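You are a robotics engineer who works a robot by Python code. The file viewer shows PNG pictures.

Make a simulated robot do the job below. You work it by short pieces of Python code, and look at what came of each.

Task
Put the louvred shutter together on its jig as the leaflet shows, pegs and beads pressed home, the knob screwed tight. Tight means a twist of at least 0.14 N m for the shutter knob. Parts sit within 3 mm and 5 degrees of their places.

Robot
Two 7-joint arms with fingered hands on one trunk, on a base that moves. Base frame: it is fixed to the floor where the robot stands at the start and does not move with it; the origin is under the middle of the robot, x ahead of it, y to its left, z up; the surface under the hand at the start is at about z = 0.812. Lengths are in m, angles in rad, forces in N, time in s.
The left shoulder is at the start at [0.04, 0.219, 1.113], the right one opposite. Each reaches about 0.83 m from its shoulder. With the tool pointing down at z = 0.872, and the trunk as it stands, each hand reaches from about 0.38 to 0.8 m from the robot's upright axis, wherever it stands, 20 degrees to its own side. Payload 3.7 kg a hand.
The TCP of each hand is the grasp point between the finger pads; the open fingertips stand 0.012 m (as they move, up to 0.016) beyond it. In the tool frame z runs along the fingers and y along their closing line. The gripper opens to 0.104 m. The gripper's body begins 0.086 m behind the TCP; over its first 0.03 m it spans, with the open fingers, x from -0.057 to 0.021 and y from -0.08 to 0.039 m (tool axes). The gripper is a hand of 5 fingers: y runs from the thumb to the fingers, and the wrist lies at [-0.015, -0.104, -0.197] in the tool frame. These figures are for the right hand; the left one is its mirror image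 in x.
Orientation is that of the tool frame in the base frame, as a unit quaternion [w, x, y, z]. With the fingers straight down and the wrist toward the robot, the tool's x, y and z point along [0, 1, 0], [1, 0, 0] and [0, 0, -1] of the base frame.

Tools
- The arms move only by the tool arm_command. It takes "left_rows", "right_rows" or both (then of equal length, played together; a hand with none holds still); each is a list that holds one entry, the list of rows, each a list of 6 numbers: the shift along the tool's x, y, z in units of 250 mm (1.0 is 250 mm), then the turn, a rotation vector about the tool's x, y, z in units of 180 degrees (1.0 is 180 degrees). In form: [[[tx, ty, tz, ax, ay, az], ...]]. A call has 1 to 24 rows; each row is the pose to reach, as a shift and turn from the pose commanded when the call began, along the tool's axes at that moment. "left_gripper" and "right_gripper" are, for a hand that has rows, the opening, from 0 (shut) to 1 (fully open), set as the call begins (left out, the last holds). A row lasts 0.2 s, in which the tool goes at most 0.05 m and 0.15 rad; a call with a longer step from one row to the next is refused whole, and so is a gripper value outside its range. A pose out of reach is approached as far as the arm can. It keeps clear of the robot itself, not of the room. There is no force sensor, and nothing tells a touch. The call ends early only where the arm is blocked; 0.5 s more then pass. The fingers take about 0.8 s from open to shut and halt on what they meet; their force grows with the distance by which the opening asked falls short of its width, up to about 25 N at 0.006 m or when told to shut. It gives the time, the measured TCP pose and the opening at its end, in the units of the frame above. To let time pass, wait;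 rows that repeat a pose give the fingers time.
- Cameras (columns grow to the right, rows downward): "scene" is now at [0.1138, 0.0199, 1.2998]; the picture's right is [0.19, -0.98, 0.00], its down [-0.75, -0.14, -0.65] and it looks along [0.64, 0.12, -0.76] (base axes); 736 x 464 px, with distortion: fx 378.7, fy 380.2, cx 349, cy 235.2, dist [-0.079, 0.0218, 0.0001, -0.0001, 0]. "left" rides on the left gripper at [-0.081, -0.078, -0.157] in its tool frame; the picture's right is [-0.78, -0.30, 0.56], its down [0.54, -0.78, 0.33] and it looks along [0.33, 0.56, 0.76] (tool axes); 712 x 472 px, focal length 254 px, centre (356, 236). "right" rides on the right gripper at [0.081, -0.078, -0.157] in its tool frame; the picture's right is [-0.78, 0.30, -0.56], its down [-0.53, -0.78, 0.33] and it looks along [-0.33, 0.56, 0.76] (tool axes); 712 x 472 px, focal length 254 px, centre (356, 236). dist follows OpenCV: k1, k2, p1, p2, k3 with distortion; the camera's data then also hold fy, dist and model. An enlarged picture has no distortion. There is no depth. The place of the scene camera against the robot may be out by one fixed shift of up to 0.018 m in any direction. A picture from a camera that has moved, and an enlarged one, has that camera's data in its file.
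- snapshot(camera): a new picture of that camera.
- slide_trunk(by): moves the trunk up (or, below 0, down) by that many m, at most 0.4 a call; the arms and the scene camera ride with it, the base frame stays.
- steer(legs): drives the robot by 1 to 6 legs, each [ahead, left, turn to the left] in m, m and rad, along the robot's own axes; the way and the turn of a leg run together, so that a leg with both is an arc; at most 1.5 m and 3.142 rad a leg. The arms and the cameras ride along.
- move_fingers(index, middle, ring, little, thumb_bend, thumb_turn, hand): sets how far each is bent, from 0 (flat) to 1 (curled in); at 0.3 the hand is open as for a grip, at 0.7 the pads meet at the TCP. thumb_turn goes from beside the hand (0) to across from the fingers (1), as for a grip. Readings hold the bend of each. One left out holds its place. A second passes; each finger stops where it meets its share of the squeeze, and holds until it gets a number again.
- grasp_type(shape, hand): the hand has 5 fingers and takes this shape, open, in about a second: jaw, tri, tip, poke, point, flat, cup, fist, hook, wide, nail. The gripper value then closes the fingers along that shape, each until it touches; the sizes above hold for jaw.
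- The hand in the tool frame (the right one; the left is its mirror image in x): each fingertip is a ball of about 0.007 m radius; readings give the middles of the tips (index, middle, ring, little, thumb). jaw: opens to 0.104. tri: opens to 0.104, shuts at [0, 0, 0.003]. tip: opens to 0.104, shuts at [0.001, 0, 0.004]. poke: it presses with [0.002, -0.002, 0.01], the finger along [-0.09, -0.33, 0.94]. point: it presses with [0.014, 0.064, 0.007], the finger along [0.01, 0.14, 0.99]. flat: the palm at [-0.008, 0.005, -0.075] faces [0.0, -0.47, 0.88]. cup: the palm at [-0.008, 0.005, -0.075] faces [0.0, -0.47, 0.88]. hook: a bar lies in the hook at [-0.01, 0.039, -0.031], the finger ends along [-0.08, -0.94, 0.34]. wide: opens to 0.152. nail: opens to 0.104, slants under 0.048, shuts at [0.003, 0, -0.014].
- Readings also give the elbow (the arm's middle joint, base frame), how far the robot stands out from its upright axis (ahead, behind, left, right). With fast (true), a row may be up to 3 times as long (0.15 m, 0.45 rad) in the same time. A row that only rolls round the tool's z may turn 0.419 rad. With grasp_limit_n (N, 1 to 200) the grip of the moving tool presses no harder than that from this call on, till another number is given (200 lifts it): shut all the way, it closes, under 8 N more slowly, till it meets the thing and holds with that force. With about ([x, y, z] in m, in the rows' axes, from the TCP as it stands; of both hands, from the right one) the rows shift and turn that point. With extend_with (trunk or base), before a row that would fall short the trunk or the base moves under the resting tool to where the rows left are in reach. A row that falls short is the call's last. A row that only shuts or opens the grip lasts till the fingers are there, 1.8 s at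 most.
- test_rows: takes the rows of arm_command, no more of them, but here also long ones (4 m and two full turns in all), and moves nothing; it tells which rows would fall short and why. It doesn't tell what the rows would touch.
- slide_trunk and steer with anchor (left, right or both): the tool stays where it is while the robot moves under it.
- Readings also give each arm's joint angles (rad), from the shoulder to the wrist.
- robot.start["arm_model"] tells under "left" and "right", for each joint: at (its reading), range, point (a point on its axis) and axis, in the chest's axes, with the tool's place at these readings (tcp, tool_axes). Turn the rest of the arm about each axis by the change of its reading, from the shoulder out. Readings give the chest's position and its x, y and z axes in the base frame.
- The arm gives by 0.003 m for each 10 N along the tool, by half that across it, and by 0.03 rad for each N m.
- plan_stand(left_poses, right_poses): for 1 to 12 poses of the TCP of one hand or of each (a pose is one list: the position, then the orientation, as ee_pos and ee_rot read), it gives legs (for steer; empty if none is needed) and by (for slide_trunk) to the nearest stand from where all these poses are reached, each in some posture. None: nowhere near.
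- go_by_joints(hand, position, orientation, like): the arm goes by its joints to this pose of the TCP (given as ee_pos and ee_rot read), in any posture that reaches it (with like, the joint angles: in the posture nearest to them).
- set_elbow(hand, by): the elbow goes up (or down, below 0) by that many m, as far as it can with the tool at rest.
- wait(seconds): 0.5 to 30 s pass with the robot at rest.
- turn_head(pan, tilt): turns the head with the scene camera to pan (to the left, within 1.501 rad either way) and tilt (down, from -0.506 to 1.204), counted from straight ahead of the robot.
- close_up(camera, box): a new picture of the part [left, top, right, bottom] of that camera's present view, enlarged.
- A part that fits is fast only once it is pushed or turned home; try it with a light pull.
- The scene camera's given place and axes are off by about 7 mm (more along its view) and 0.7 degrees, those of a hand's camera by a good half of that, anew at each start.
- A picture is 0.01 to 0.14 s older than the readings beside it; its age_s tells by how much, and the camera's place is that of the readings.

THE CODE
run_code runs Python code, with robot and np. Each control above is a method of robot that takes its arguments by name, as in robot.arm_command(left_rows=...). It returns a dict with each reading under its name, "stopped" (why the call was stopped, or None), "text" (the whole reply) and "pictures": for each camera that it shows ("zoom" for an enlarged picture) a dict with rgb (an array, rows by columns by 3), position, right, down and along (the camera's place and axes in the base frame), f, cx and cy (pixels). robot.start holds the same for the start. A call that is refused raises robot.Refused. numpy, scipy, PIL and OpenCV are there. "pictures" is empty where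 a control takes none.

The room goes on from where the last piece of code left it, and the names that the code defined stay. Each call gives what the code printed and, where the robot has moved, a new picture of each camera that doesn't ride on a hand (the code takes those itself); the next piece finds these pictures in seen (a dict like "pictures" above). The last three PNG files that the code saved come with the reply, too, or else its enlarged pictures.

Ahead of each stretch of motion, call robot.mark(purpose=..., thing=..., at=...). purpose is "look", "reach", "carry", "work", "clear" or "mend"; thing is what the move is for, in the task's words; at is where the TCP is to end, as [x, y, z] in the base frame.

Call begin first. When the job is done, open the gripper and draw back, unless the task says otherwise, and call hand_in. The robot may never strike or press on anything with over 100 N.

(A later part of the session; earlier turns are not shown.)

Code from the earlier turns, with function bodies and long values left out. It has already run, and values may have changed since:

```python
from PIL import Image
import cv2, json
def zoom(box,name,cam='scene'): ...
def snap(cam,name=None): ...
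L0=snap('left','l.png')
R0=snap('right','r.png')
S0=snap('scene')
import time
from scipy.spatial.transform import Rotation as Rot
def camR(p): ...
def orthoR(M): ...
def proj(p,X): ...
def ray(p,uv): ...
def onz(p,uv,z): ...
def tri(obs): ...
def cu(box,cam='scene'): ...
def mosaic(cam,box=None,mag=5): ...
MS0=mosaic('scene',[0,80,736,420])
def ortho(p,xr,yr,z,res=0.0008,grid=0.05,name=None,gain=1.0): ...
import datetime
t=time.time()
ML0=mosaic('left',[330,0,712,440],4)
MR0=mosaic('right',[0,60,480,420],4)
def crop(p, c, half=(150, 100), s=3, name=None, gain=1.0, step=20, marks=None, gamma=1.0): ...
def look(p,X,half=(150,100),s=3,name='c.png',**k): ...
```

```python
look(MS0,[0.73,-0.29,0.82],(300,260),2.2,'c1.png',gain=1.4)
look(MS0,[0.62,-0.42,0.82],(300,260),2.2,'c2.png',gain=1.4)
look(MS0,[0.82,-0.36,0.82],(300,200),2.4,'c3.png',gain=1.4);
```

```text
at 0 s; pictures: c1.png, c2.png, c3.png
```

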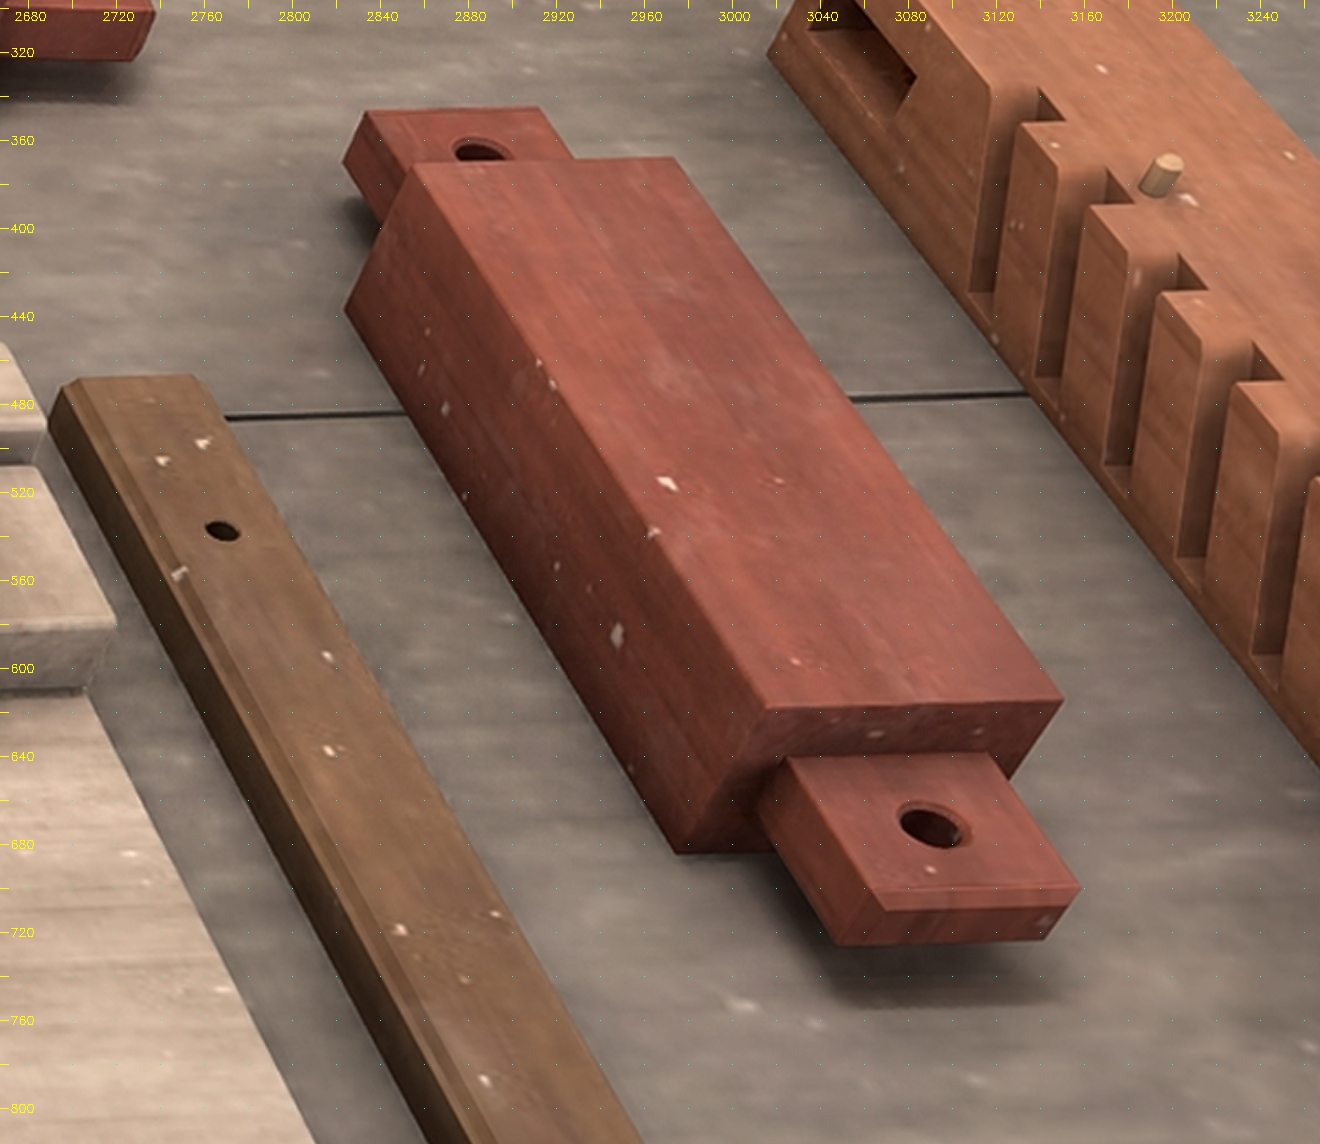

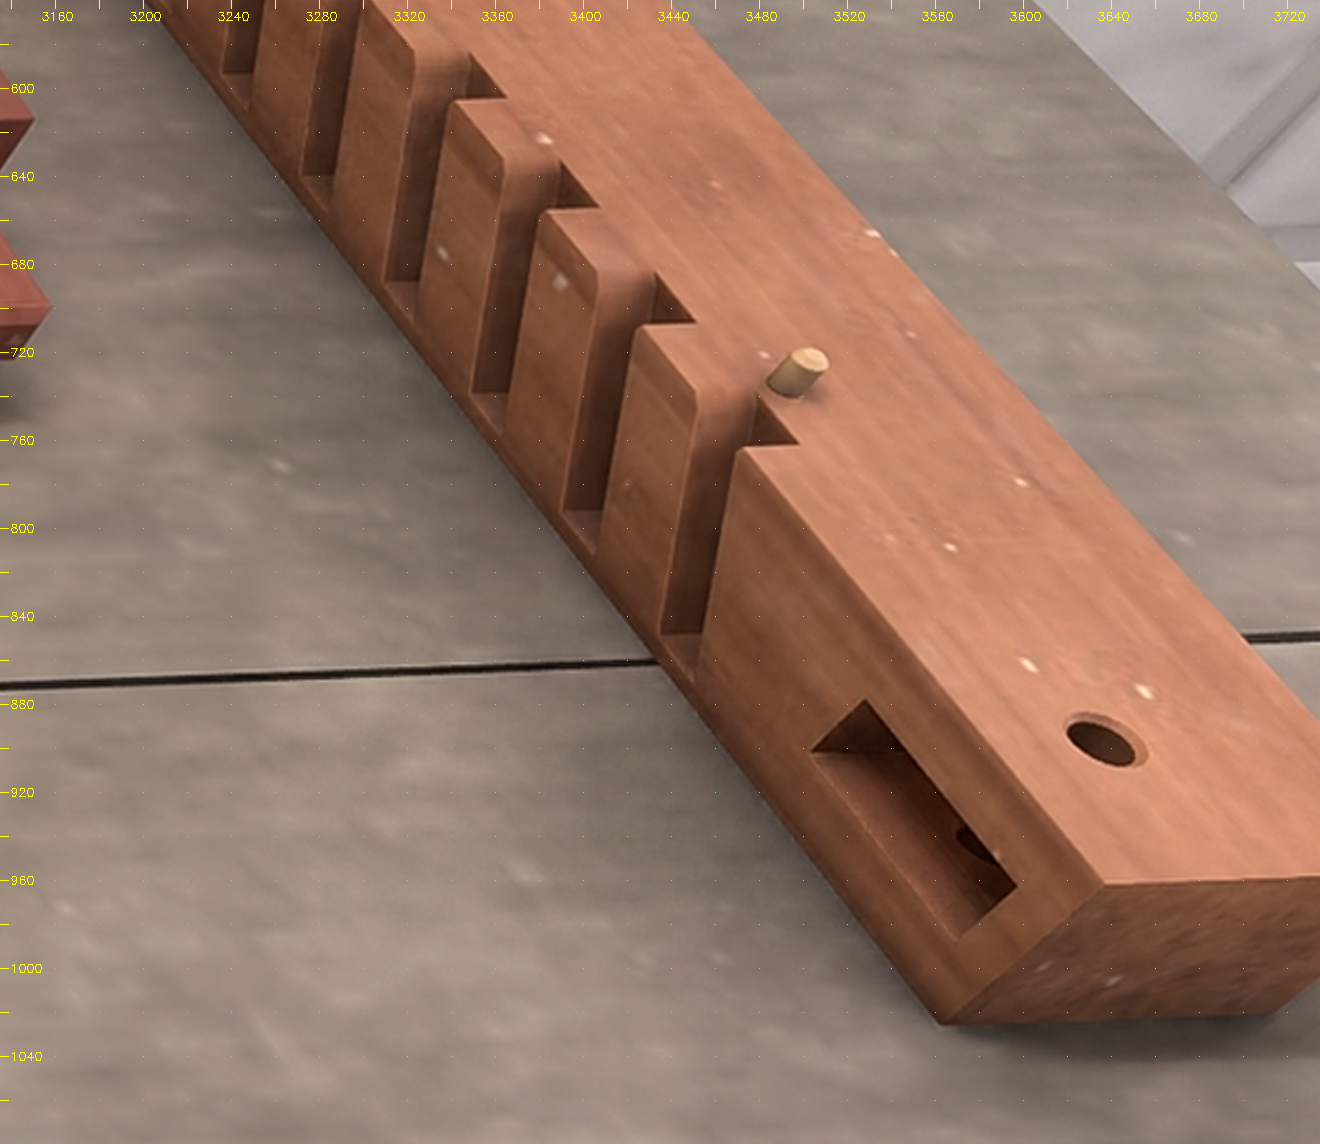

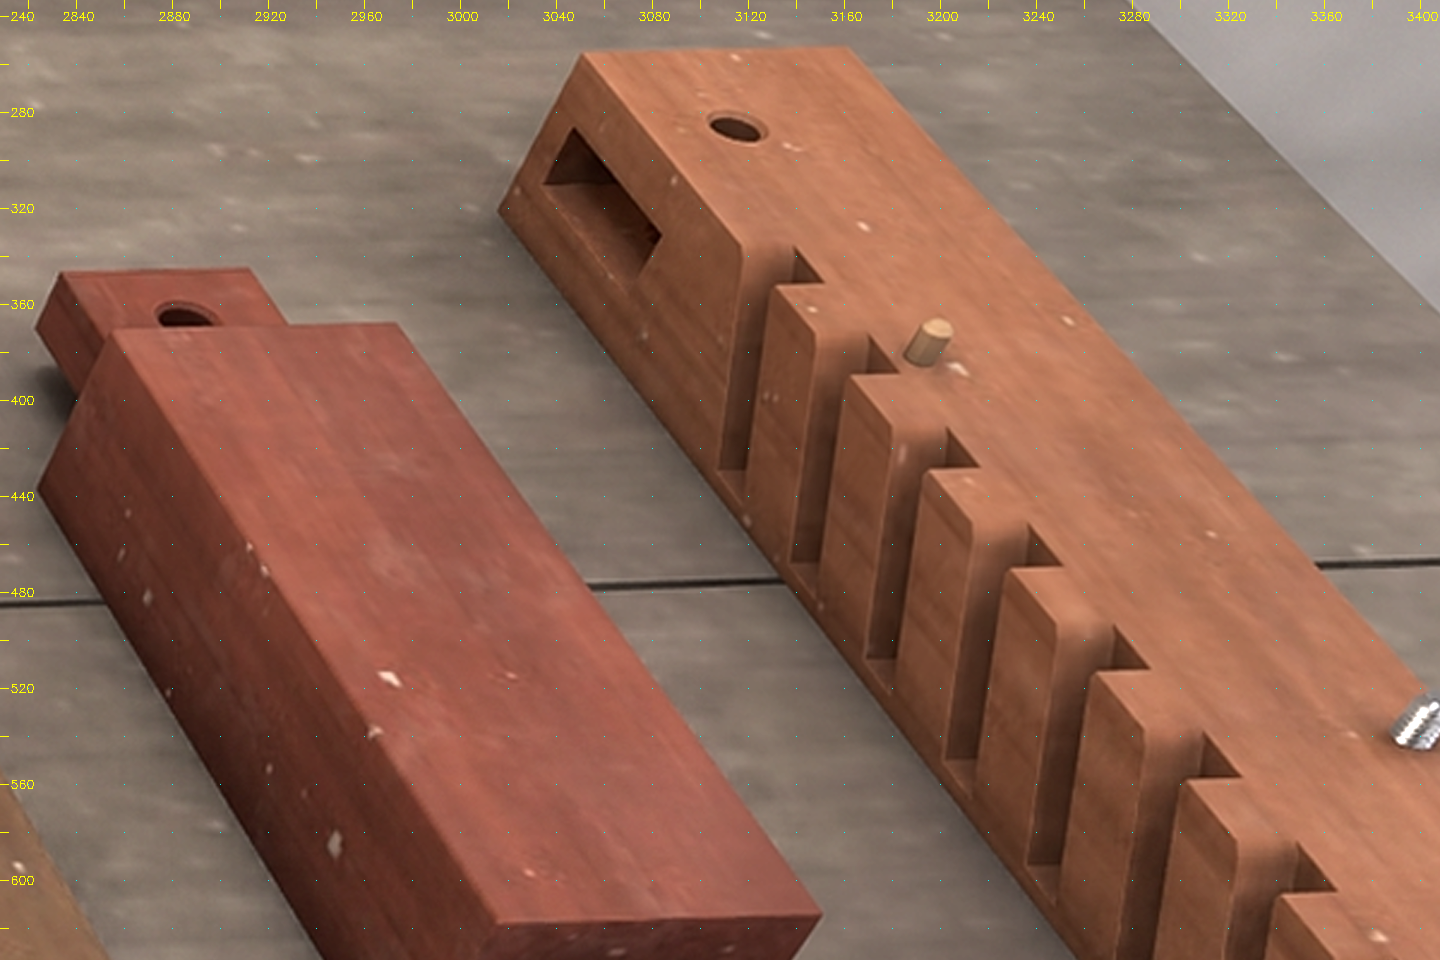

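```python
look(MS0,[0.34,0.27,0.83],(300,330),1.8,'c1.png',gain=1.4)
look(MS0,[0.85,0.16,0.82],(100,80),6,'c2.png',gain=2.0)
look(MS0,[0.89,-0.17,0.82],(260,130),2.8,'c3.png',gain=1.4);
```

```text
at 0 s; pictures: c1.png, c2.png, c3.png
```

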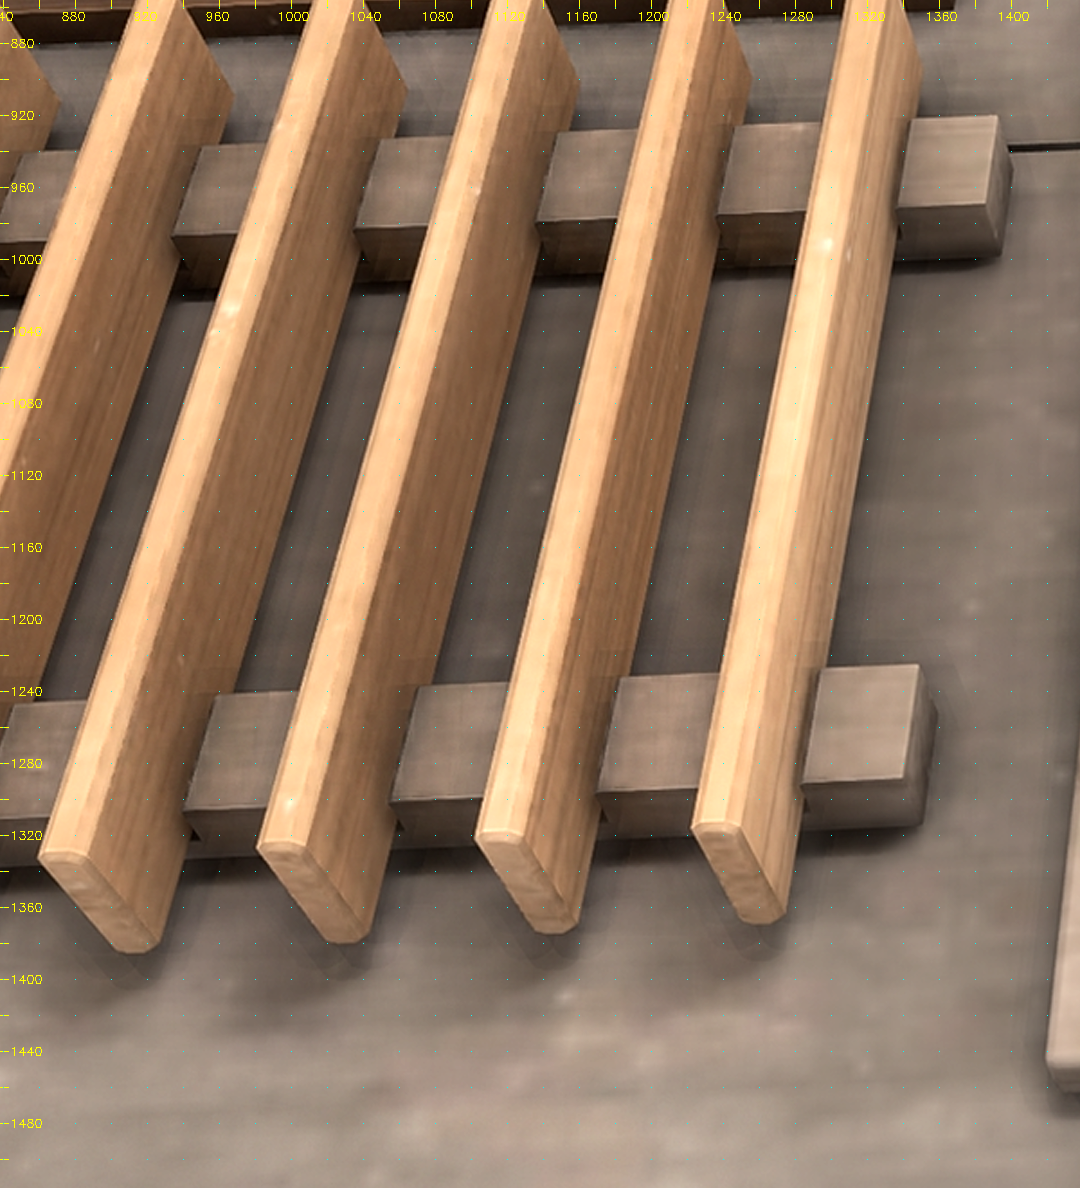

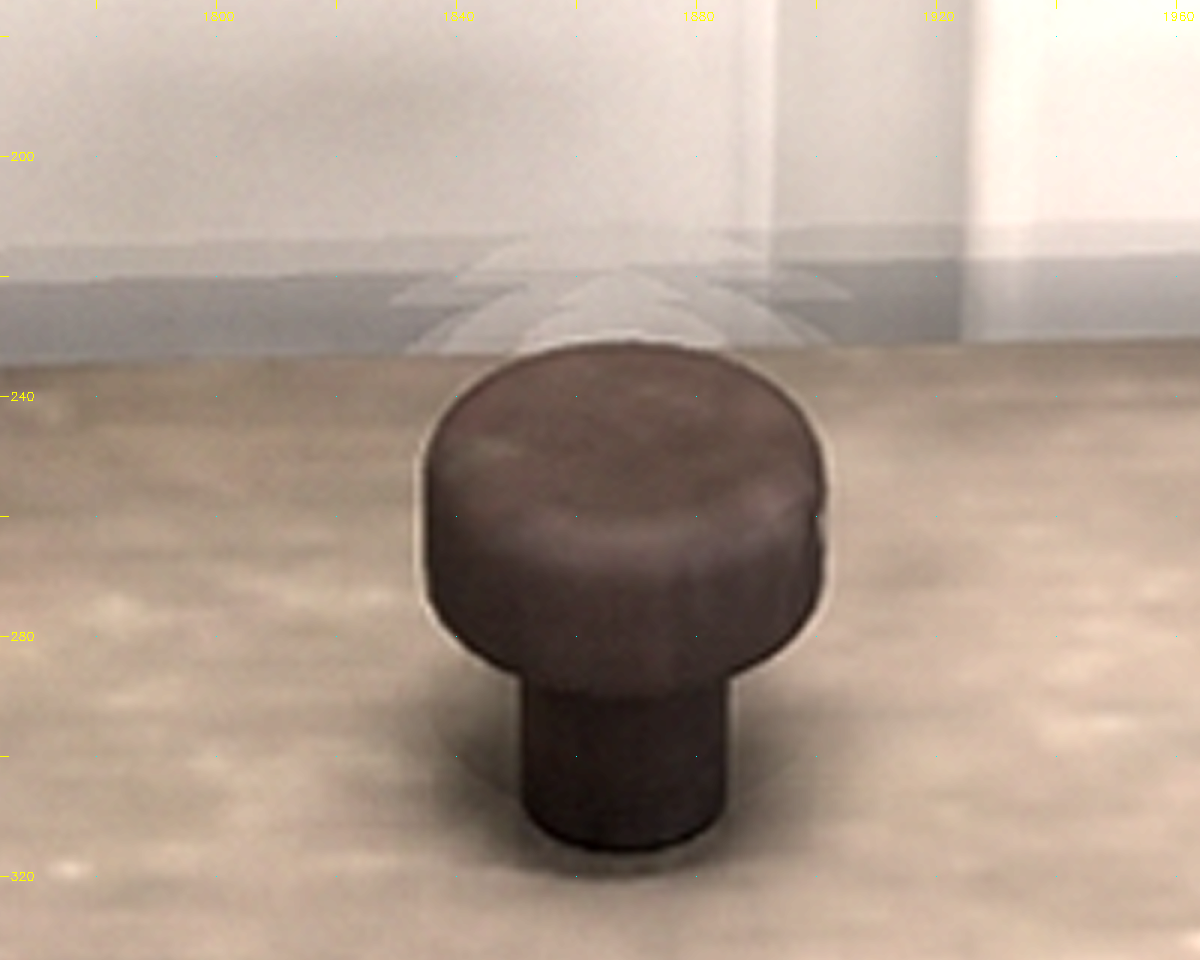

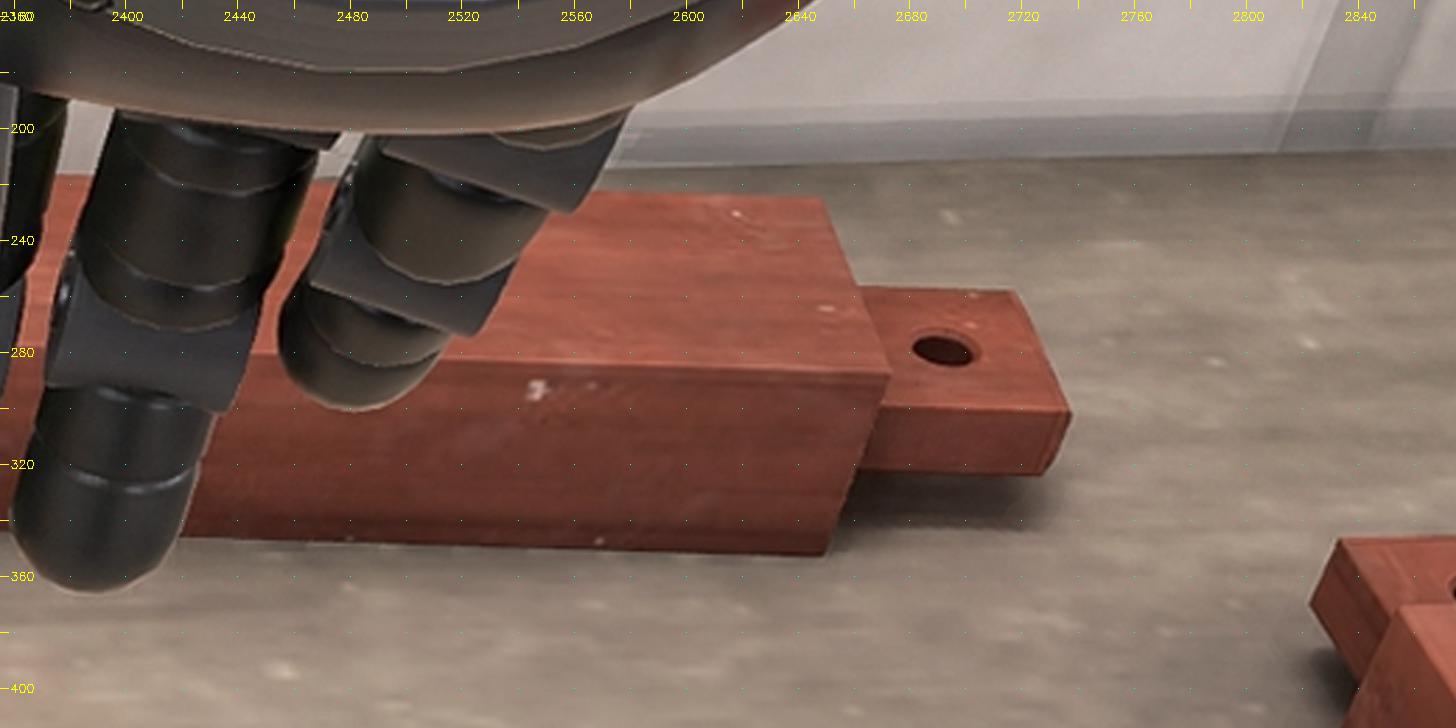

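```python
from scipy.optimize import least_squares
def cp(x0,y0,s): return lambda X,Y: np.array([x0+(X+0.5)/s,y0+(Y+0.5)/s])
def org(p,X,half):
    c=proj(p,X); return int(c[0]-half[0]),int(c[1]-half[1])
a=cp(*org(MS0,[0.62,0.18,0.83],(240,150)),3); b=cp(*org(MS0,[0.70,-0.12,0.83],(240,150)),3)
c=cp(*org(MS0,[0.49,0.46,0.83],(340,150)),2.2)
d=cp(*org(MS0,[0.73,-0.29,0.82],(300,260)),2.2); e=cp(*org(MS0,[0.62,-0.42,0.82],(300,260)),2.2); g=cp(*org(MS0,[0.82,-0.36,0.82],(300,200)),2.4)
h=cp(*org(MS0,[0.34,0.27,0.83],(300,330)),1.8); kk=cp(*org(MS0,[0.85,0.16,0.82],(100,80)),6); m=cp(*org(MS0,[0.89,-0.17,0.82],(260,130)),2.8)
def Rz(t): return np.array([[np.cos(t),-np.sin(t),0],[np.sin(t),np.cos(t),0],[0,0,1]])
def mkcam(p,R,pos):
    q=dict(p); q['right'],q['down'],q['along']=R; q['position']=np.array(pos); return q
th0=np.radians(13.6)
def scenecam(x):
    R=orthoR(camR(MS0))@Rz(th0)@Rot.from_rotvec(x).as_matrix()
    return mkcam(MS0,R,Rz(-th0)@MS0['position'])
def res(x):
    cam=scenecam(x[:3]); u,v,L,w,H,zt,u2,v2,t2,ur,vr,tr,Lr,wr,up,vp,tp,lp,wp,hp=x[3:]
    z=0.812; r=[]
    def add(X,uv): r.extend(proj(cam,X)-uv)
    add([u+w,v+L/2,z+H],a(379,253)); add([u,v+L/2,z+H],a(361,521)); add([u,v+L/2,z],a(391,730))
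    add([u+w,v-L/2,z+H],b(1032,270)); add([u,v-L/2,z+H],b(1161,532)); add([u,v-L/2,z],b(1077,737))
    T=lambda p,o,t: Rz(t)@np.array(p)+np.array([o[0],o[1],zt])
    add(T([-L/2,0,0],(u2,v2),t2),e(943,1024)); add(T([-L/2,0,H],(u2,v2),t2),e(1103,884)); add(T([-L/2,-w,0],(u2,v2),t2),e(1272,1015))
    add(T([L/2,0,0],(u2,v2),t2),g(498,211)); add(T([L/2,0,H],(u2,v2),t2),g(583,53)); add(T([L/2,-w,H],(u2,v2),t2),g(849,46))
    add(T([-Lr/2,wr/2,0],(ur,vr),tr),d(676,853)); add(T([-Lr/2,wr/2,H],(ur,vr),tr),d(767,708)); add(T([-Lr/2,-wr/2,H],(ur,vr),tr),d(1063,700))
    add(T([Lr/2,wr/2,0],(ur,vr),tr),d(344,310)); add(T([Lr/2,wr/2,H],(ur,vr),tr),d(414,163)); add(T([Lr/2,-wr/2,H],(ur,vr),tr),d(673,157))
    add(T([-wp/2,lp/2,0],(up,vp),tp),c(250,483)); add(T([-wp/2,lp/2,hp],(up,vp),tp),c(141,338)); add(T([wp/2,lp/2,hp],(up,vp),tp),c(231,177))
    add(T([-wp/2,-lp/2,0],(up,vp),tp),c(1453,440)); add(T([-wp/2,-lp/2,hp],(up,vp),tp),c(1392,294)); add(T([wp/2,-lp/2,hp],(up,vp),tp),c(1438,139))
    return np.array(r)
x0=[0,0,0,0.619,-0.126,0.39,0.045,0.034,0.8,0.62,-0.55,0,0.68,-0.47,0,0.15,0.045,0.6,0.32,0,0.19,0.04,0.04]
s=least_squares(res,x0); print(np.abs(s.fun).max(), s.fun.std())
for n,v in zip('rx ry rz u v L w H zt u2 v2 t2 ur vr tr Lr wr up vp tp lp wp hp'.split(),s.x): print(n,round(v,4),end='; ')
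WS0=scenecam(s.x[:3]); X0=s.x
```

```text
1.132350119214152 0.36957506644898525
rx 0.0034; ry 0.0138; rz 0.0049; u 0.6308; v -0.1316; L 0.3974; w 0.0505; H 0.034; zt 0.8001; u2 0.6406; v2 -0.5787; t2 -0.0075; ur 0.6815; vr -0.4816; tr -0.0123; Lr 0.1523; wr 0.0501; up 0.6156; vp 0.3269; tp 0.0004; lp 0.1929; wp 0.0362; hp 0.0337;
at 0 s; pictures: none, as the robot has not moved
```

```python
def onplane(p,uv,P0,n):
    dd=ray(p,uv); n=np.array(n,float); t=(np.array(P0)-p['position'])@n/(dd@n); return p['position']+dd*t
U1,V1,LS,WS,HS=X0[3:8]; zt=0.8001
def F(uv): return (onplane(WS0,uv,[U1,0,0],[1,0,0])-[U1,V1,0.812])*1000
def Tp(uv,dz=0): return (onz(WS0,uv,0.812+HS+dz)-[U1,V1,0.812])*1000
print('mortL',[F(a(*q)).round(1) for q in [(434,586),(725,576),(732,654),(444,662)]])
print('mortR',[F(b(*q)).round(1) for q in [(790,609),(1073,600),(1043,677),(764,686)]])
print('holes',Tp(a(576,419)),Tp(b(917,447)),'rim',Tp(a(533,420)),Tp(a(620,418)),'inner',Tp(a(541,424),-0.001),Tp(a(612,423),-0.001))
print('dowel base',Tp(a(1163,417)),Tp(b(351,478)),'side',Tp(a(1143,417)),Tp(a(1184,416)))
print('dowel top',onplane(WS0,a(1164,372),[U1+Tp(a(1163,417))[0]/1000,0,0],[1,0,0])-[U1,V1,0.812])
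print('groove L bottom',F(a(909,694)),F(a(984,692)),'top',F(a(1067,499)),F(a(1168,496)),'kinks',F(a(1069,512)),F(a(1152,510)))
print('groove L2 bottom',F(a(1121,689)),F(a(1197,685)),'top',F(a(1287,491)),F(a(1392,488)))
print('groove R bottom',F(b(339,746)),F(b(414,744)),'top',F(b(560,549)),F(b(660,546)))
print('groove back',Tp(a(1067,448)),Tp(a(1165,446)),Tp(b(543,499)),Tp(b(638,498)))
def Z(uv,z): return onz(WS0,uv,z)
ur,vr,tr=X0[12:15]
def RL(uv,z): return (Rz(-tr)@(Z(uv,zt+z)-[ur,vr,zt]))*1000
def RE(uv): return (Rz(-tr)@(onplane(WS0,uv,np.array([ur,vr,0])+Rz(tr)@[-X0[15]/2,0,0],Rz(tr)@[1,0,0])-[ur,vr,zt]))*1000
print('tenon root',RE(d(787,757)),RE(d(990,754)),RE(d(756,805)))
zz=RE(d(787,757))[2]/1000
print('tenon',RL(d(870,890),zz),RL(d(1081,887),zz),'tip',RL(d(887,910),zz-.0012),RL(d(1070,905),zz-.0012),'hole',RL(d(933,824),zz),RL(d(365,112),zz),RL(d(540,107),zz))
print('railB',Z(m(888,374),zt+HS),Z(m(821,199),zt+HS),Z(m(826,555),zt),Z(m(250,353),zt+HS),Z(m(180,536),zt),'hole',Z(m(946,349),zt+zz))
print('knob',Z(kk(623,800),zt),Z(kk(522,800),zt),Z(kk(727,800),zt))
P=Z(kk(623,798),zt); print([onplane(WS0,kk(*q),P,[1,0,0]) for q in [(624,430),(425,470),(827,470),(425,565),(826,565)]])
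print('pegs base',[Z(c(*q),zt+0.0337) for q in [(341,241),(634,231),(925,222),(1217,212)]])
print('peg w',Z(c(1168,215),zt+.0337),Z(c(1267,210),zt+.0337))
P=Z(c(1217,212),zt+.0337); print('peg top',onplane(WS0,c(1199,163),P,[1,0,0]))
print('bead2 holes',Z(d(222,531),zt+.01))
ortho(WS0,(0.25,0.98),(-0.7,0.56),0.81,res=0.00085,name='o.png',gain=1.2);
```

```text
mortL [array([  0. , 191. ,  23.4]), array([  0. , 156. ,  23.5]), array([  0. , 155.9,  10.7]), array([  0. , 191.1,  11. ])]
mortR [array([   0. , -155.6,   23.2]), array([   0. , -191. ,   23.2]), array([   0. , -191.2,   10.5]), array([   0. , -155.8,   10.5])]
holes [ 17.5628 173.4801  33.9594] [  17.0112 -173.5238   33.9594] rim [ 17.6293 178.6878  33.9594] [ 17.4904 168.1487  33.9594] inner [ 18.0154 177.8165  32.9594] [ 17.7844 169.2009  32.9594]
dowel base [ 14.4936 102.2528  33.9594] [  14.5572 -102.0554   33.9594] side [ 14.6108 104.6814  33.9594] [14.5553 99.6938 33.9594]
dowel top [0.0145 0.1021 0.041 ]
groove L bottom [  0.     134.5308   3.0287] [  0.     125.2505   2.9418] top [  0.     114.4245  34.055 ] [  0.     102.3112  34.0143] kinks [  0.     114.2203  31.9844] [  0.     104.2445  31.8757]
groove L2 bottom [  0.     108.2712   2.6721] [ 0.     98.8344  2.918 ] top [ 0.     88.0194 34.1983] [ 0.     75.3892 34.1372]
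groove R bottom [   0.     -103.8545    2.7283] [   0.     -113.4008    2.6401] top [   0.     -124.2006   34.1555] [   0.     -136.5237   34.1195]
groove back [  9.355  114.105   33.9594] [  9.1487 102.2536  33.9594] [   9.5107 -124.6562   33.9594] [   9.1341 -136.358    33.9594]
tenon root [-76.1343  16.1991  22.4167] [-76.1343 -18.8283  21.9145] [-76.1343  16.2974  11.3399]
tenon [-107.7113   16.6978   22.4167] [-108.2953  -18.1003   22.4167] tip [-111.1696   14.9014   21.2167] [-111.1385  -15.4866   21.2167] hole [-92.9102  -0.8125  22.4167] [109.3163  17.1208  22.4167] [109.7796 -18.1484  22.4167]
railB [ 0.8218 -0.4015  0.8341] [ 0.8721 -0.4075  0.8341] [ 0.8226 -0.4029  0.8001] [ 0.8322 -0.3031  0.8341] [ 0.8328 -0.2998  0.8001] hole [ 0.8459 -0.4231  0.8225]
knob [ 0.8748 -0.0517  0.8001] [ 0.8751 -0.0439  0.8001] [ 0.8744 -0.0597  0.8001]
[array([ 0.8751, -0.0516,  0.8319]), array([ 0.8751, -0.0366,  0.829 ]), array([ 0.8751, -0.0669,  0.8281]), array([ 0.8751, -0.0366,  0.8209]), array([ 0.8751, -0.067 ,  0.82  ])]
pegs base [array([0.6179, 0.4003, 0.8338]), array([0.6179, 0.3544, 0.8338]), array([0.6178, 0.3086, 0.8338]), array([0.6178, 0.2624, 0.8338])]
peg w [0.6175 0.2701 0.8338] [0.6179 0.2545 0.8338]
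peg top [0.6178 0.2618 0.8445]
bead2 holes [ 0.6819 -0.401   0.8101]
at 0 s; pictures: o.png
```

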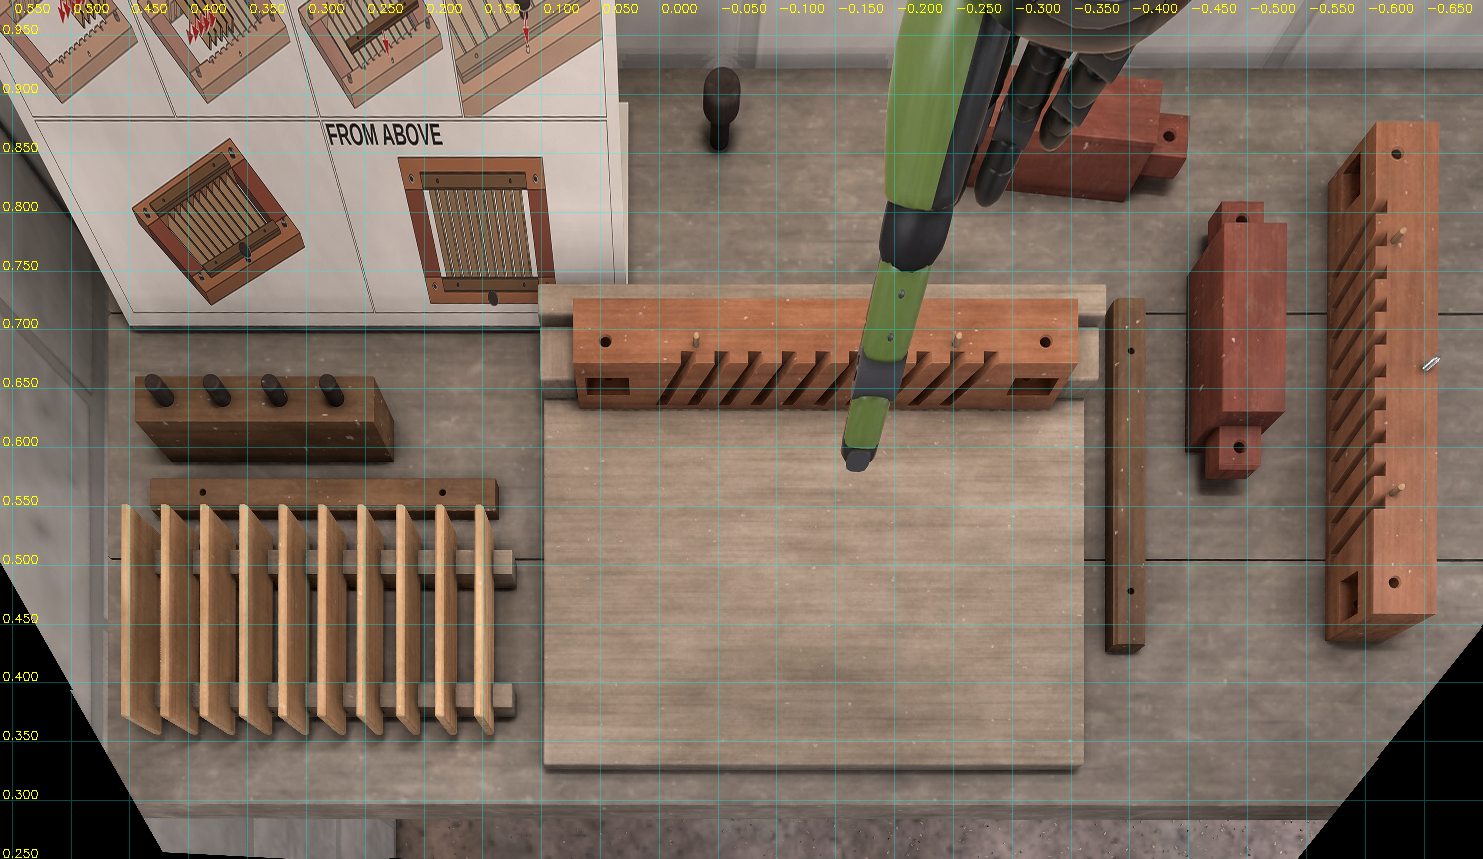

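```python
robot.mark(purpose='look',thing='room between the trunk and the table edge',at=[0.4266,-0.0024,1.0473])
r=robot.turn_head(pan=0.0,tilt=1.2); print(r['text'])
S1=r['pictures'].get('scene') or snap('scene')
```

```text
clock: 1.2
left_ee_pos: [0.3615, 0.3784, 1.1469]
left_ee_rot: [0.0, 0.706, 0.708, -0.001]
left_grip_width: 0.1034
left_shape: jaw
left_bend: [0.3, 0.3, 0.3, 0.3, 0.3, 0.97]
left_fingertips: [[-0.006, 0.0587, 0.0029], [0.0109, 0.059, 0.0034], [0.0274, 0.0607, -0.0001], [0.0429, 0.0566, -0.0186], [-0.0005, -0.0588, 0.0024]]
left_joint angles: [0.244, 1.826, 0.438, 2.012, 1.794, -1.494, 0.539]
left_elbow: [0.0348, 0.5247, 1.2009]
right_ee_pos: [0.4268, -0.0025, 1.0473]
right_ee_rot: [0.001, 0.708, 0.707, -0.002]
right_grip_width: 0.1037
right_shape: jaw
right_bend: [0.3, 0.3, 0.3, 0.3, 0.3, 0.97]
right_fingertips: [[0.0062, 0.0569, 0.0031], [-0.0112, 0.0586, 0.0039], [-0.0284, 0.0588, 0.0002], [-0.0431, 0.0569, -0.0187], [-0.0003, -0.0589, 0.0023]]
right_joint angles: [1.885, 0.353, -1.435, 1.974, -1.85, 1.707, -1.56]
right_elbow: [0.3268, -0.3123, 1.2089]
trunk travel left (down, up): [-0.35, 0.121]
robot x, y, heading: [-0.0009, -0.003, 0.002]
stands out: [0.503, 0.374, 0.599, 0.367]
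chest position: [0.0014, 0.0019, 1.1116]
chest axes: [[1.0, 0.0, -0.001], [0.0, 1.0, -0.0017], [0.001, 0.0017, 1.0]]
head pan, tilt: [0.002, 1.201]
at 1 s; pictures: scene
```

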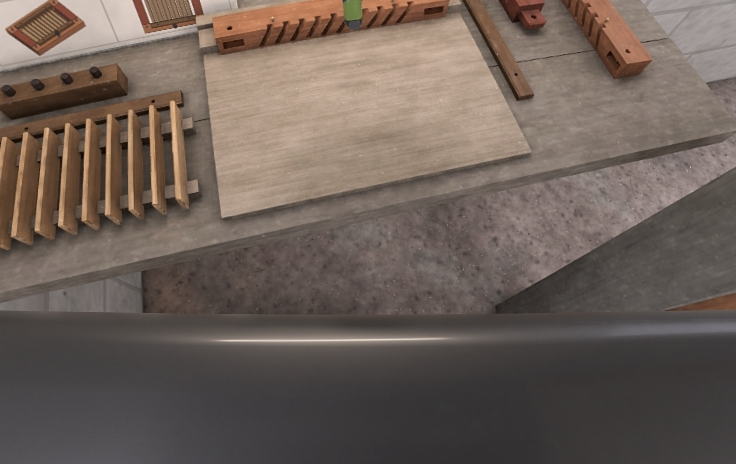

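```python
print({k:v for k,v in S1.items() if k!='rgb'})
zs=cu([440,130,736,330]); zr=cu([200,370,560,472],'right'); zl=cu([540,260,712,472],'left')
for n,q in (('c1.png',zs),('c2.png',zr),('c3.png',zl)):
    Image.fromarray((255*(q['rgb']/255)**0.6).astype(np.uint8)).resize((q['rgb'].shape[1]*2,q['rgb'].shape[0]*2),Image.LANCZOS).save(n)
print(tri([(S1,(497,305)),(R0,(300,437))]))
for z in (0,0.1,0.3): print(z,onz(S1,(497,305),z),onz(R0,(300,437),z),onz(S1,(735,170),z),onz(R0,(505,412),z))
print('wall-floor',[Rz(-th0)@onz(S1,q,0) for q in [(143,272),(143,308)]],[Rz(-th0)@onz(S0,q,0) for q in [(160,396),(146,460)]])
```

```text
{'position': array([0.0865, 0.0022, 1.2729]), 'right': array([ 0.0009, -1.    ,  0.0017]), 'down': array([-0.9327, -0.0015, -0.3608]), 'along': array([ 0.3608, -0.0012, -0.9327]), 'f': 378.7, 'cx': 349.0, 'cy': 235.2, 'fy': 380.2, 'dist': array([-0.079 ,  0.0218,  0.0001, -0.0001,  0.    ]), 'model': 'radial', 'age_s': 0.027}
(array([ 0.2565, -0.3581,  0.3567]), [np.float64(0.00461156516156295), np.float64(0.004611565161562956)])
0 [ 0.3253 -0.5049  0.    ] [ 0.2161 -0.5357  0.    ] [ 0.8709 -1.6029  0.    ] [ 0.6925 -2.0209  0.    ]
0.1 [ 0.3065 -0.4651  0.1   ] [ 0.2271 -0.4845  0.1   ] [ 0.8093 -1.4768  0.1   ] [ 0.664  -1.8464  0.1   ]
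0.3 [ 0.269  -0.3854  0.3   ] [ 0.249  -0.3822  0.3   ] [ 0.686  -1.2246  0.3   ] [ 0.6068 -1.4976  0.3   ]
wall-floor [array([0.598 , 0.6078, 0.    ]), array([0.4686, 0.6142, 0.    ])] [array([0.5351, 0.6114, 0.    ]), array([0.3402, 0.607 , 0.    ])]
at 1 s; pictures: c1.png, c2.png, c3.png
```

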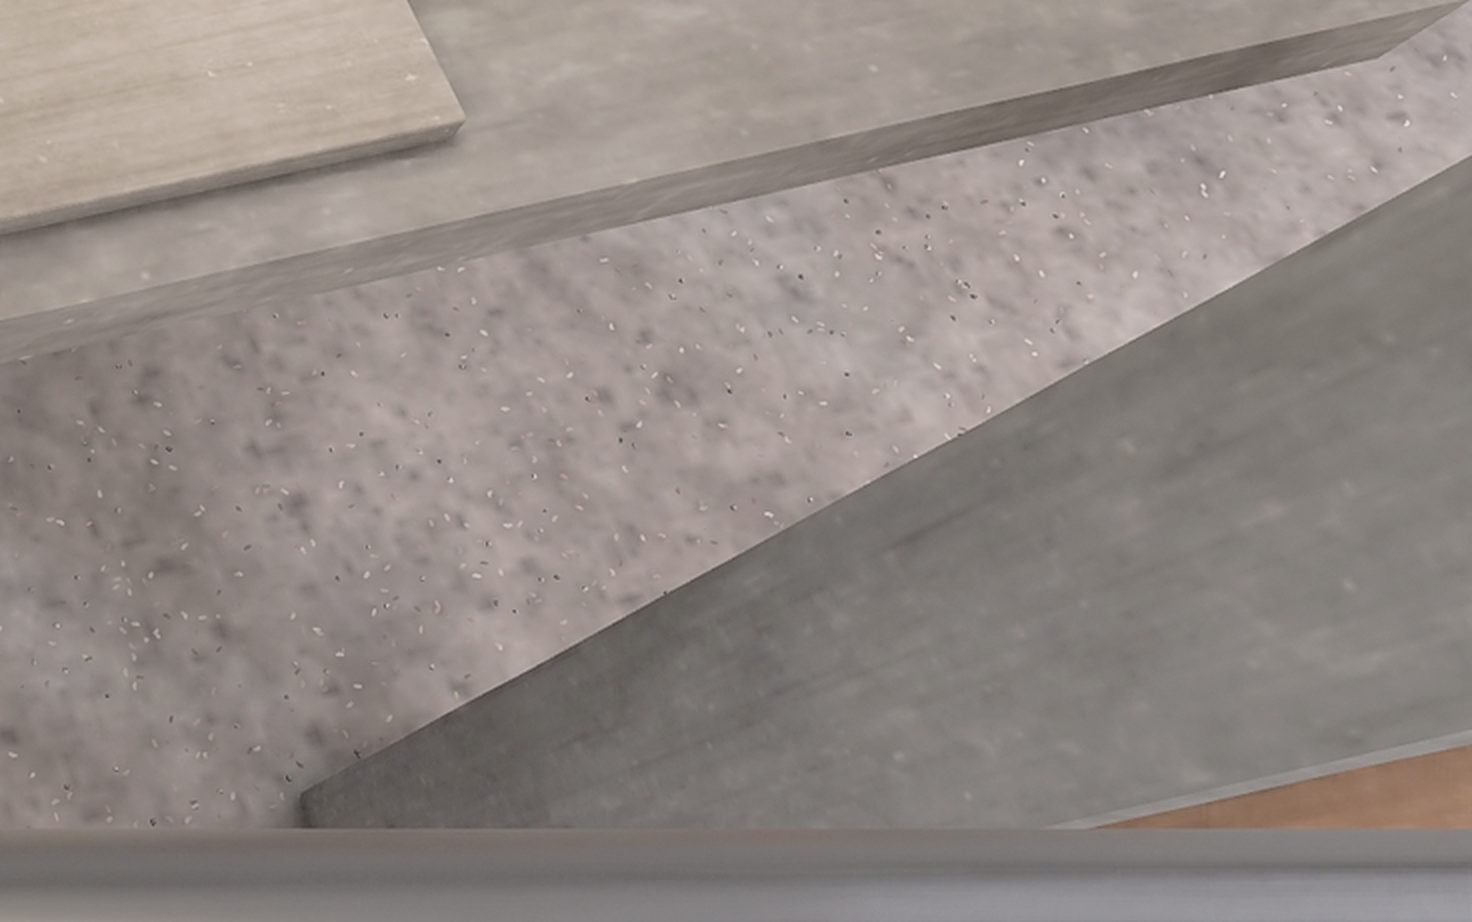

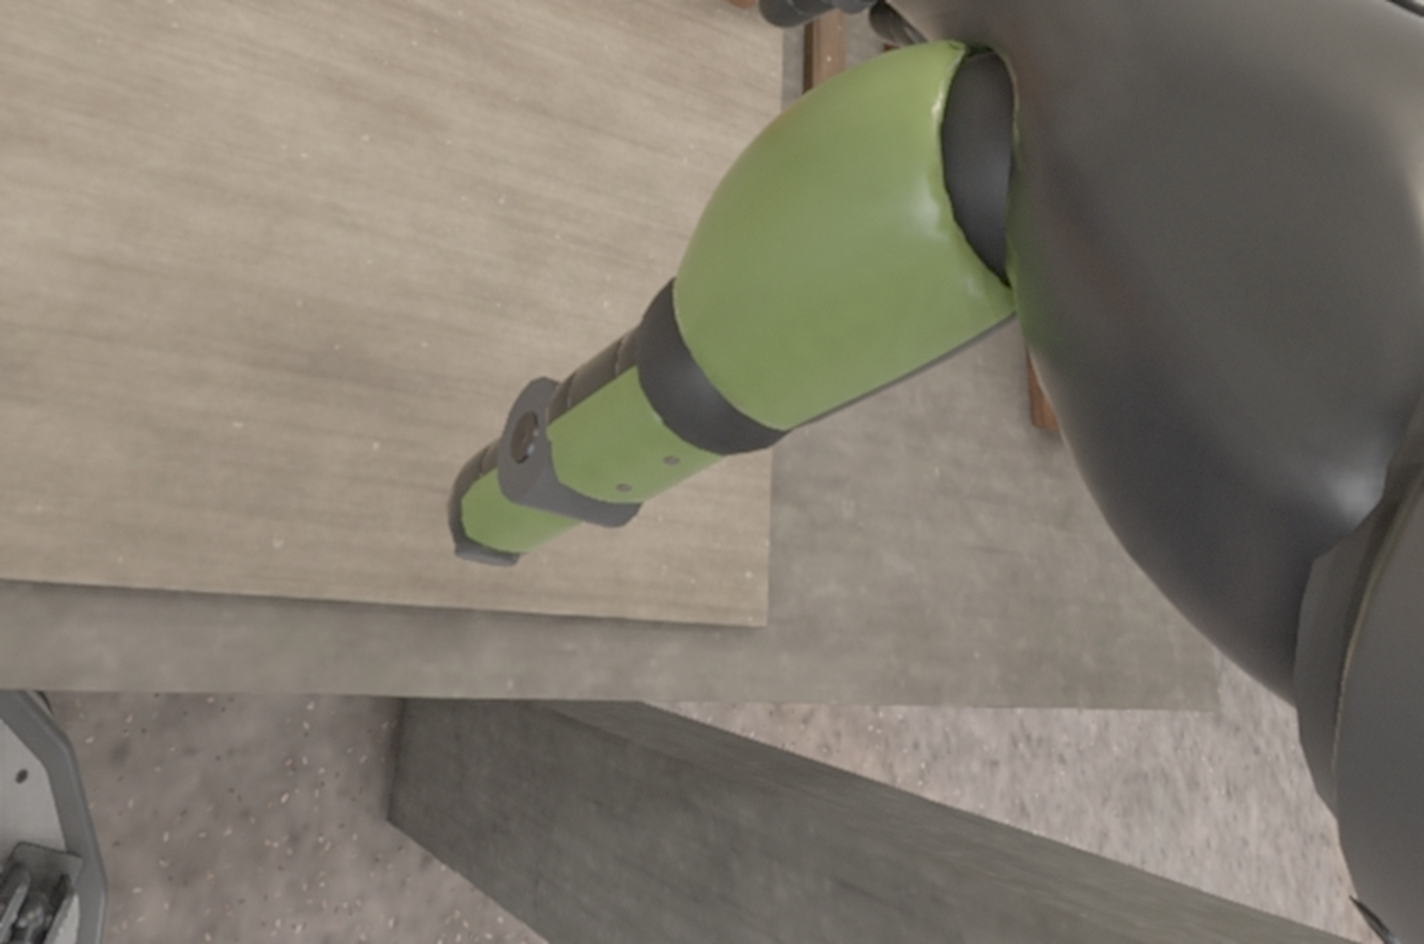

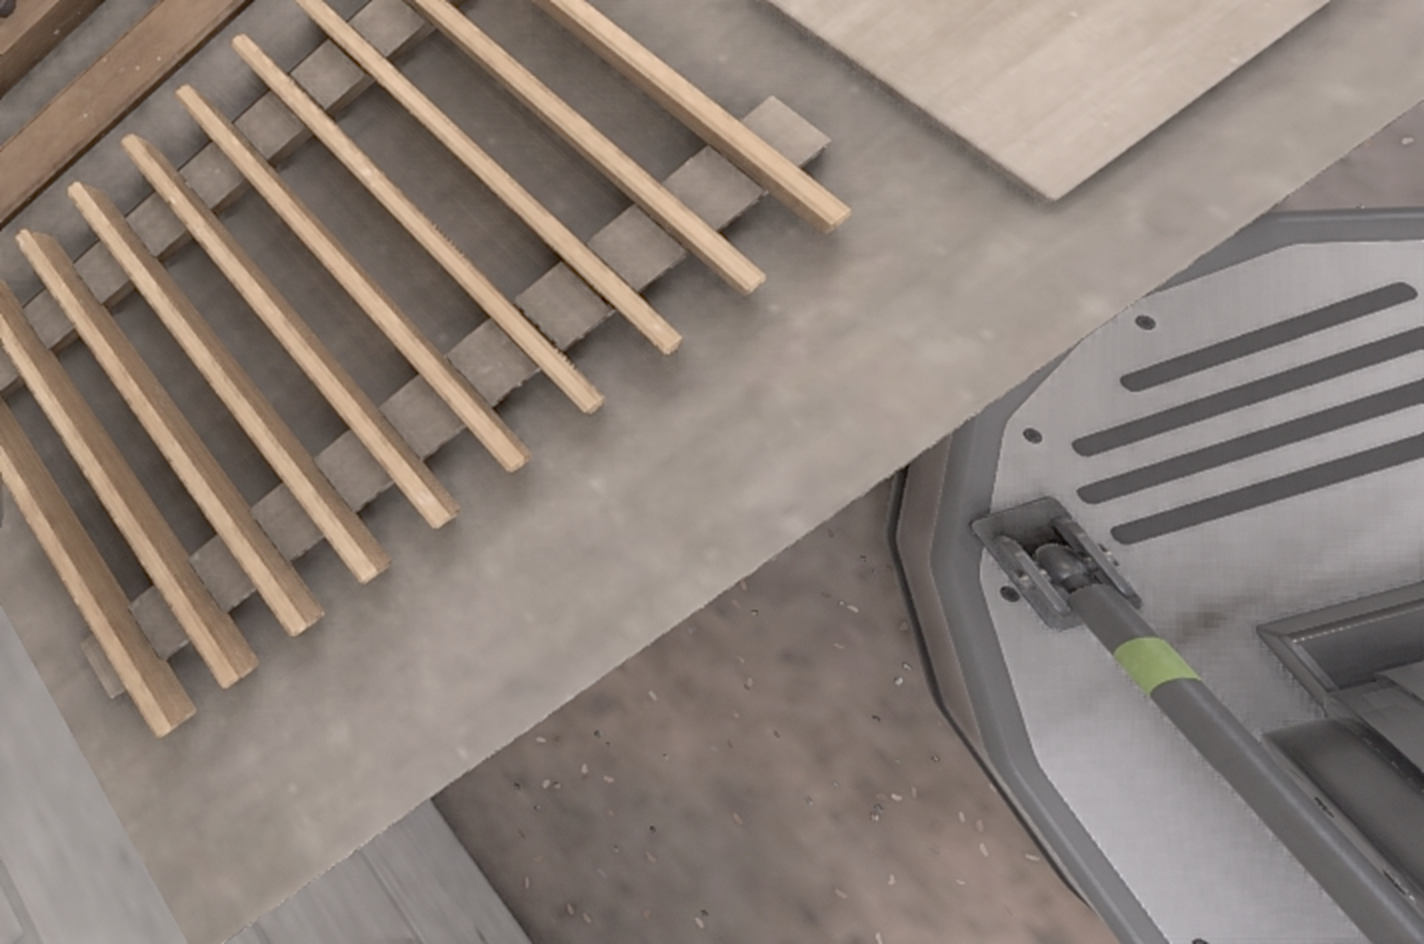

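```python
robot.mark(purpose='look',thing='the post on the right, beside the elbow',at=[0.4266,-0.0024,1.0473])
r=robot.turn_head(pan=-1.2,tilt=0.45)
S2=r['pictures'].get('scene') or snap('scene'); print({k:v for k,v in S2.items() if k!='rgb'})
```

```text
{'position': array([ 0.063 , -0.1055,  1.3442]), 'right': array([-0.9324, -0.3615,  0.0015]), 'down': array([-0.1586,  0.4054, -0.9003]), 'along': array([ 0.3248, -0.8396, -0.4353]), 'f': 378.7, 'cx': 349.0, 'cy': 235.2, 'fy': 380.2, 'dist': array([-0.079 ,  0.0218,  0.0001, -0.0001,  0.    ]), 'model': 'radial', 'age_s': 0.026}
at 3 s; pictures: scene
```

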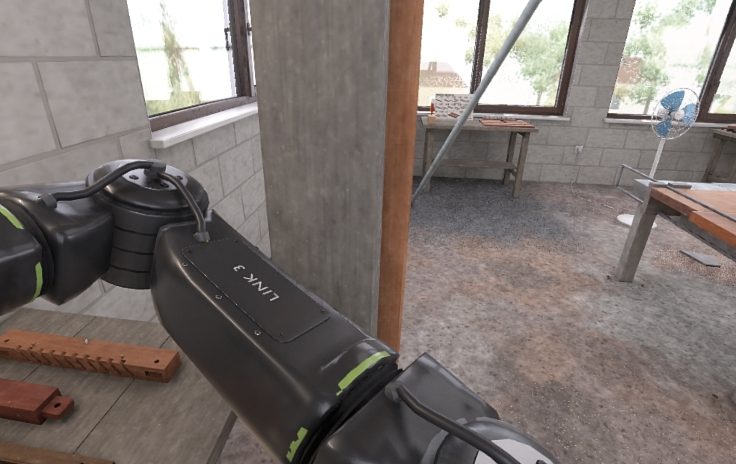

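```python
AM=robot.start['arm_model']
def rod(ax,t):
    x,y,z=ax; K=np.array([[0,-z,y],[z,0,-x],[-y,x,0]]); return np.eye(3)+np.sin(t)*K+(1-np.cos(t))*K@K
class Arm:
    def __init__(s,h):
        m=AM[h]; s.h=h; s.q0=np.array(m['at']); s.lim=np.array(m['range']); s.p=np.array(m['point']); s.a=np.array(m['axis']); s.a/=np.linalg.norm(s.a,axis=1)[:,None]
        s.tcp=np.array(m['tcp']); s.R0=orthoR(np.array(m['tool_axes']).T)
    def fk(s,q):
        R=np.eye(3); t=np.zeros(3); P=[];A=[]
        for i in range(7):
            P.append(R@s.p[i]+t); A.append(R@s.a[i])
            Ri=rod(s.a[i],q[i]-s.q0[i]); t=t+R@(s.p[i]-Ri@s.p[i]); R=R@Ri
        return R@s.tcp+t,R@s.R0,np.array(P),np.array(A)
    def ik(s,p,R,q,it=60,mar=0.05):
        q=np.array(q,float)
        for k in range(it):
            t,Rc,P,A=s.fk(q); e=np.r_[p-t,0.3*Rot.from_matrix(R@Rc.T).as_rotvec()]
            if np.linalg.norm(e)<2e-4: break
            J=np.vstack([np.cross(A,t-P).T,0.3*A.T])
            for rep in range(2):
                dq=J.T@np.linalg.solve(J@J.T+1e-4*np.eye(6),e)
                bad=((q<=s.lim[:,0]+mar+1e-6)&(dq<0))|((q>=s.lim[:,1]-mar-1e-6)&(dq>0))
                if not bad.any(): break
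                J[:,bad]=0
            dq*=min(1,0.3/(np.abs(dq).max()+1e-9)); q=np.clip(q+dq,s.lim[:,0]+mar,s.lim[:,1]-mar)
        return q,np.linalg.norm(e)
ARM={h:Arm(h) for h in ('left','right')}
for h in ARM:
    t,R,P,A=ARM[h].fk(ARM[h].q0); print(h,t,R.round(2).tolist(),'wrist tool',R.T@(P[5]-t),np.linalg.norm(P[3]-P[1]),np.linalg.norm(P[5]-P[3]), 'ax7',R.T@A[6])
    for q4 in (0.035,0.3,0.6,1.0,2.5):
        q=ARM[h].q0.copy(); q[3]=q4; P=ARM[h].fk(q)[2]; print(q4,np.linalg.norm(P[5]-P[1]).round(3),end='; ')
    print()
print([Rz(-th0)@onz(S2,q,z) for q,z in [((262,140),1.2),((385,140),1.2),((412,140),1.2)]])
# back wall: corner line of the room seen by scene and left camera
def hdir(p,uv): dd=ray(p,uv); return p['position'][:2],dd[:2]
o1,d1=hdir(S0,(66,97)); o2,d2=hdir(L0,(100,200)); tt=np.linalg.solve(np.c_[d1,-d2],o2-o1); print('corner',Rz(-th0)@np.r_[o1+tt[0]*d1,0])
o=Rz(-th0)@np.r_[o1,0]; dd=Rz(-th0)@np.r_[d1,0]; print(o+dd*(0.61-o[1])/dd[1])
o=Rz(-th0)@np.r_[o2,0]; dd=Rz(-th0)@np.r_[d2,0]; print(o+dd*(0.61-o[1])/dd[1])
```

```text
left [0.3584 0.3739 0.0372] [[-0.0, 1.0, 0.0], [1.0, 0.0, 0.0], [0.0, 0.0, -1.0]] wrist tool [ 0.015  -0.1044 -0.1972] 0.3177566993786284 0.2934554480666529 ax7 [ 0.     -0.6018 -0.7987]
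0.035 0.611; 0.3 0.609; 0.6 0.595; 1.0 0.555; 2.5 0.231; 
right [ 0.4243 -0.0056 -0.0627] [[0.0, 1.0, 0.0], [1.0, -0.0, 0.0], [0.0, 0.0, -1.0]] wrist tool [-0.015  -0.1044 -0.1972] 0.3178636972036914 0.2935025723907714 ax7 [0.     0.6018 0.7986]
0.035 0.611; 0.3 0.609; 0.6 0.595; 1.0 0.555; 2.5 0.231; 
[array([ 0.2878, -0.7898,  1.2   ]), array([ 0.0629, -0.8186,  1.2   ]), array([ 0.0136, -0.8268,  1.2   ])]
corner [0.9333 0.6119 0.    ]
[0.9309 0.61   0.    ]
[0.9305 0.61   0.    ]
at 3 s; pictures: none, as the robot has not moved
```

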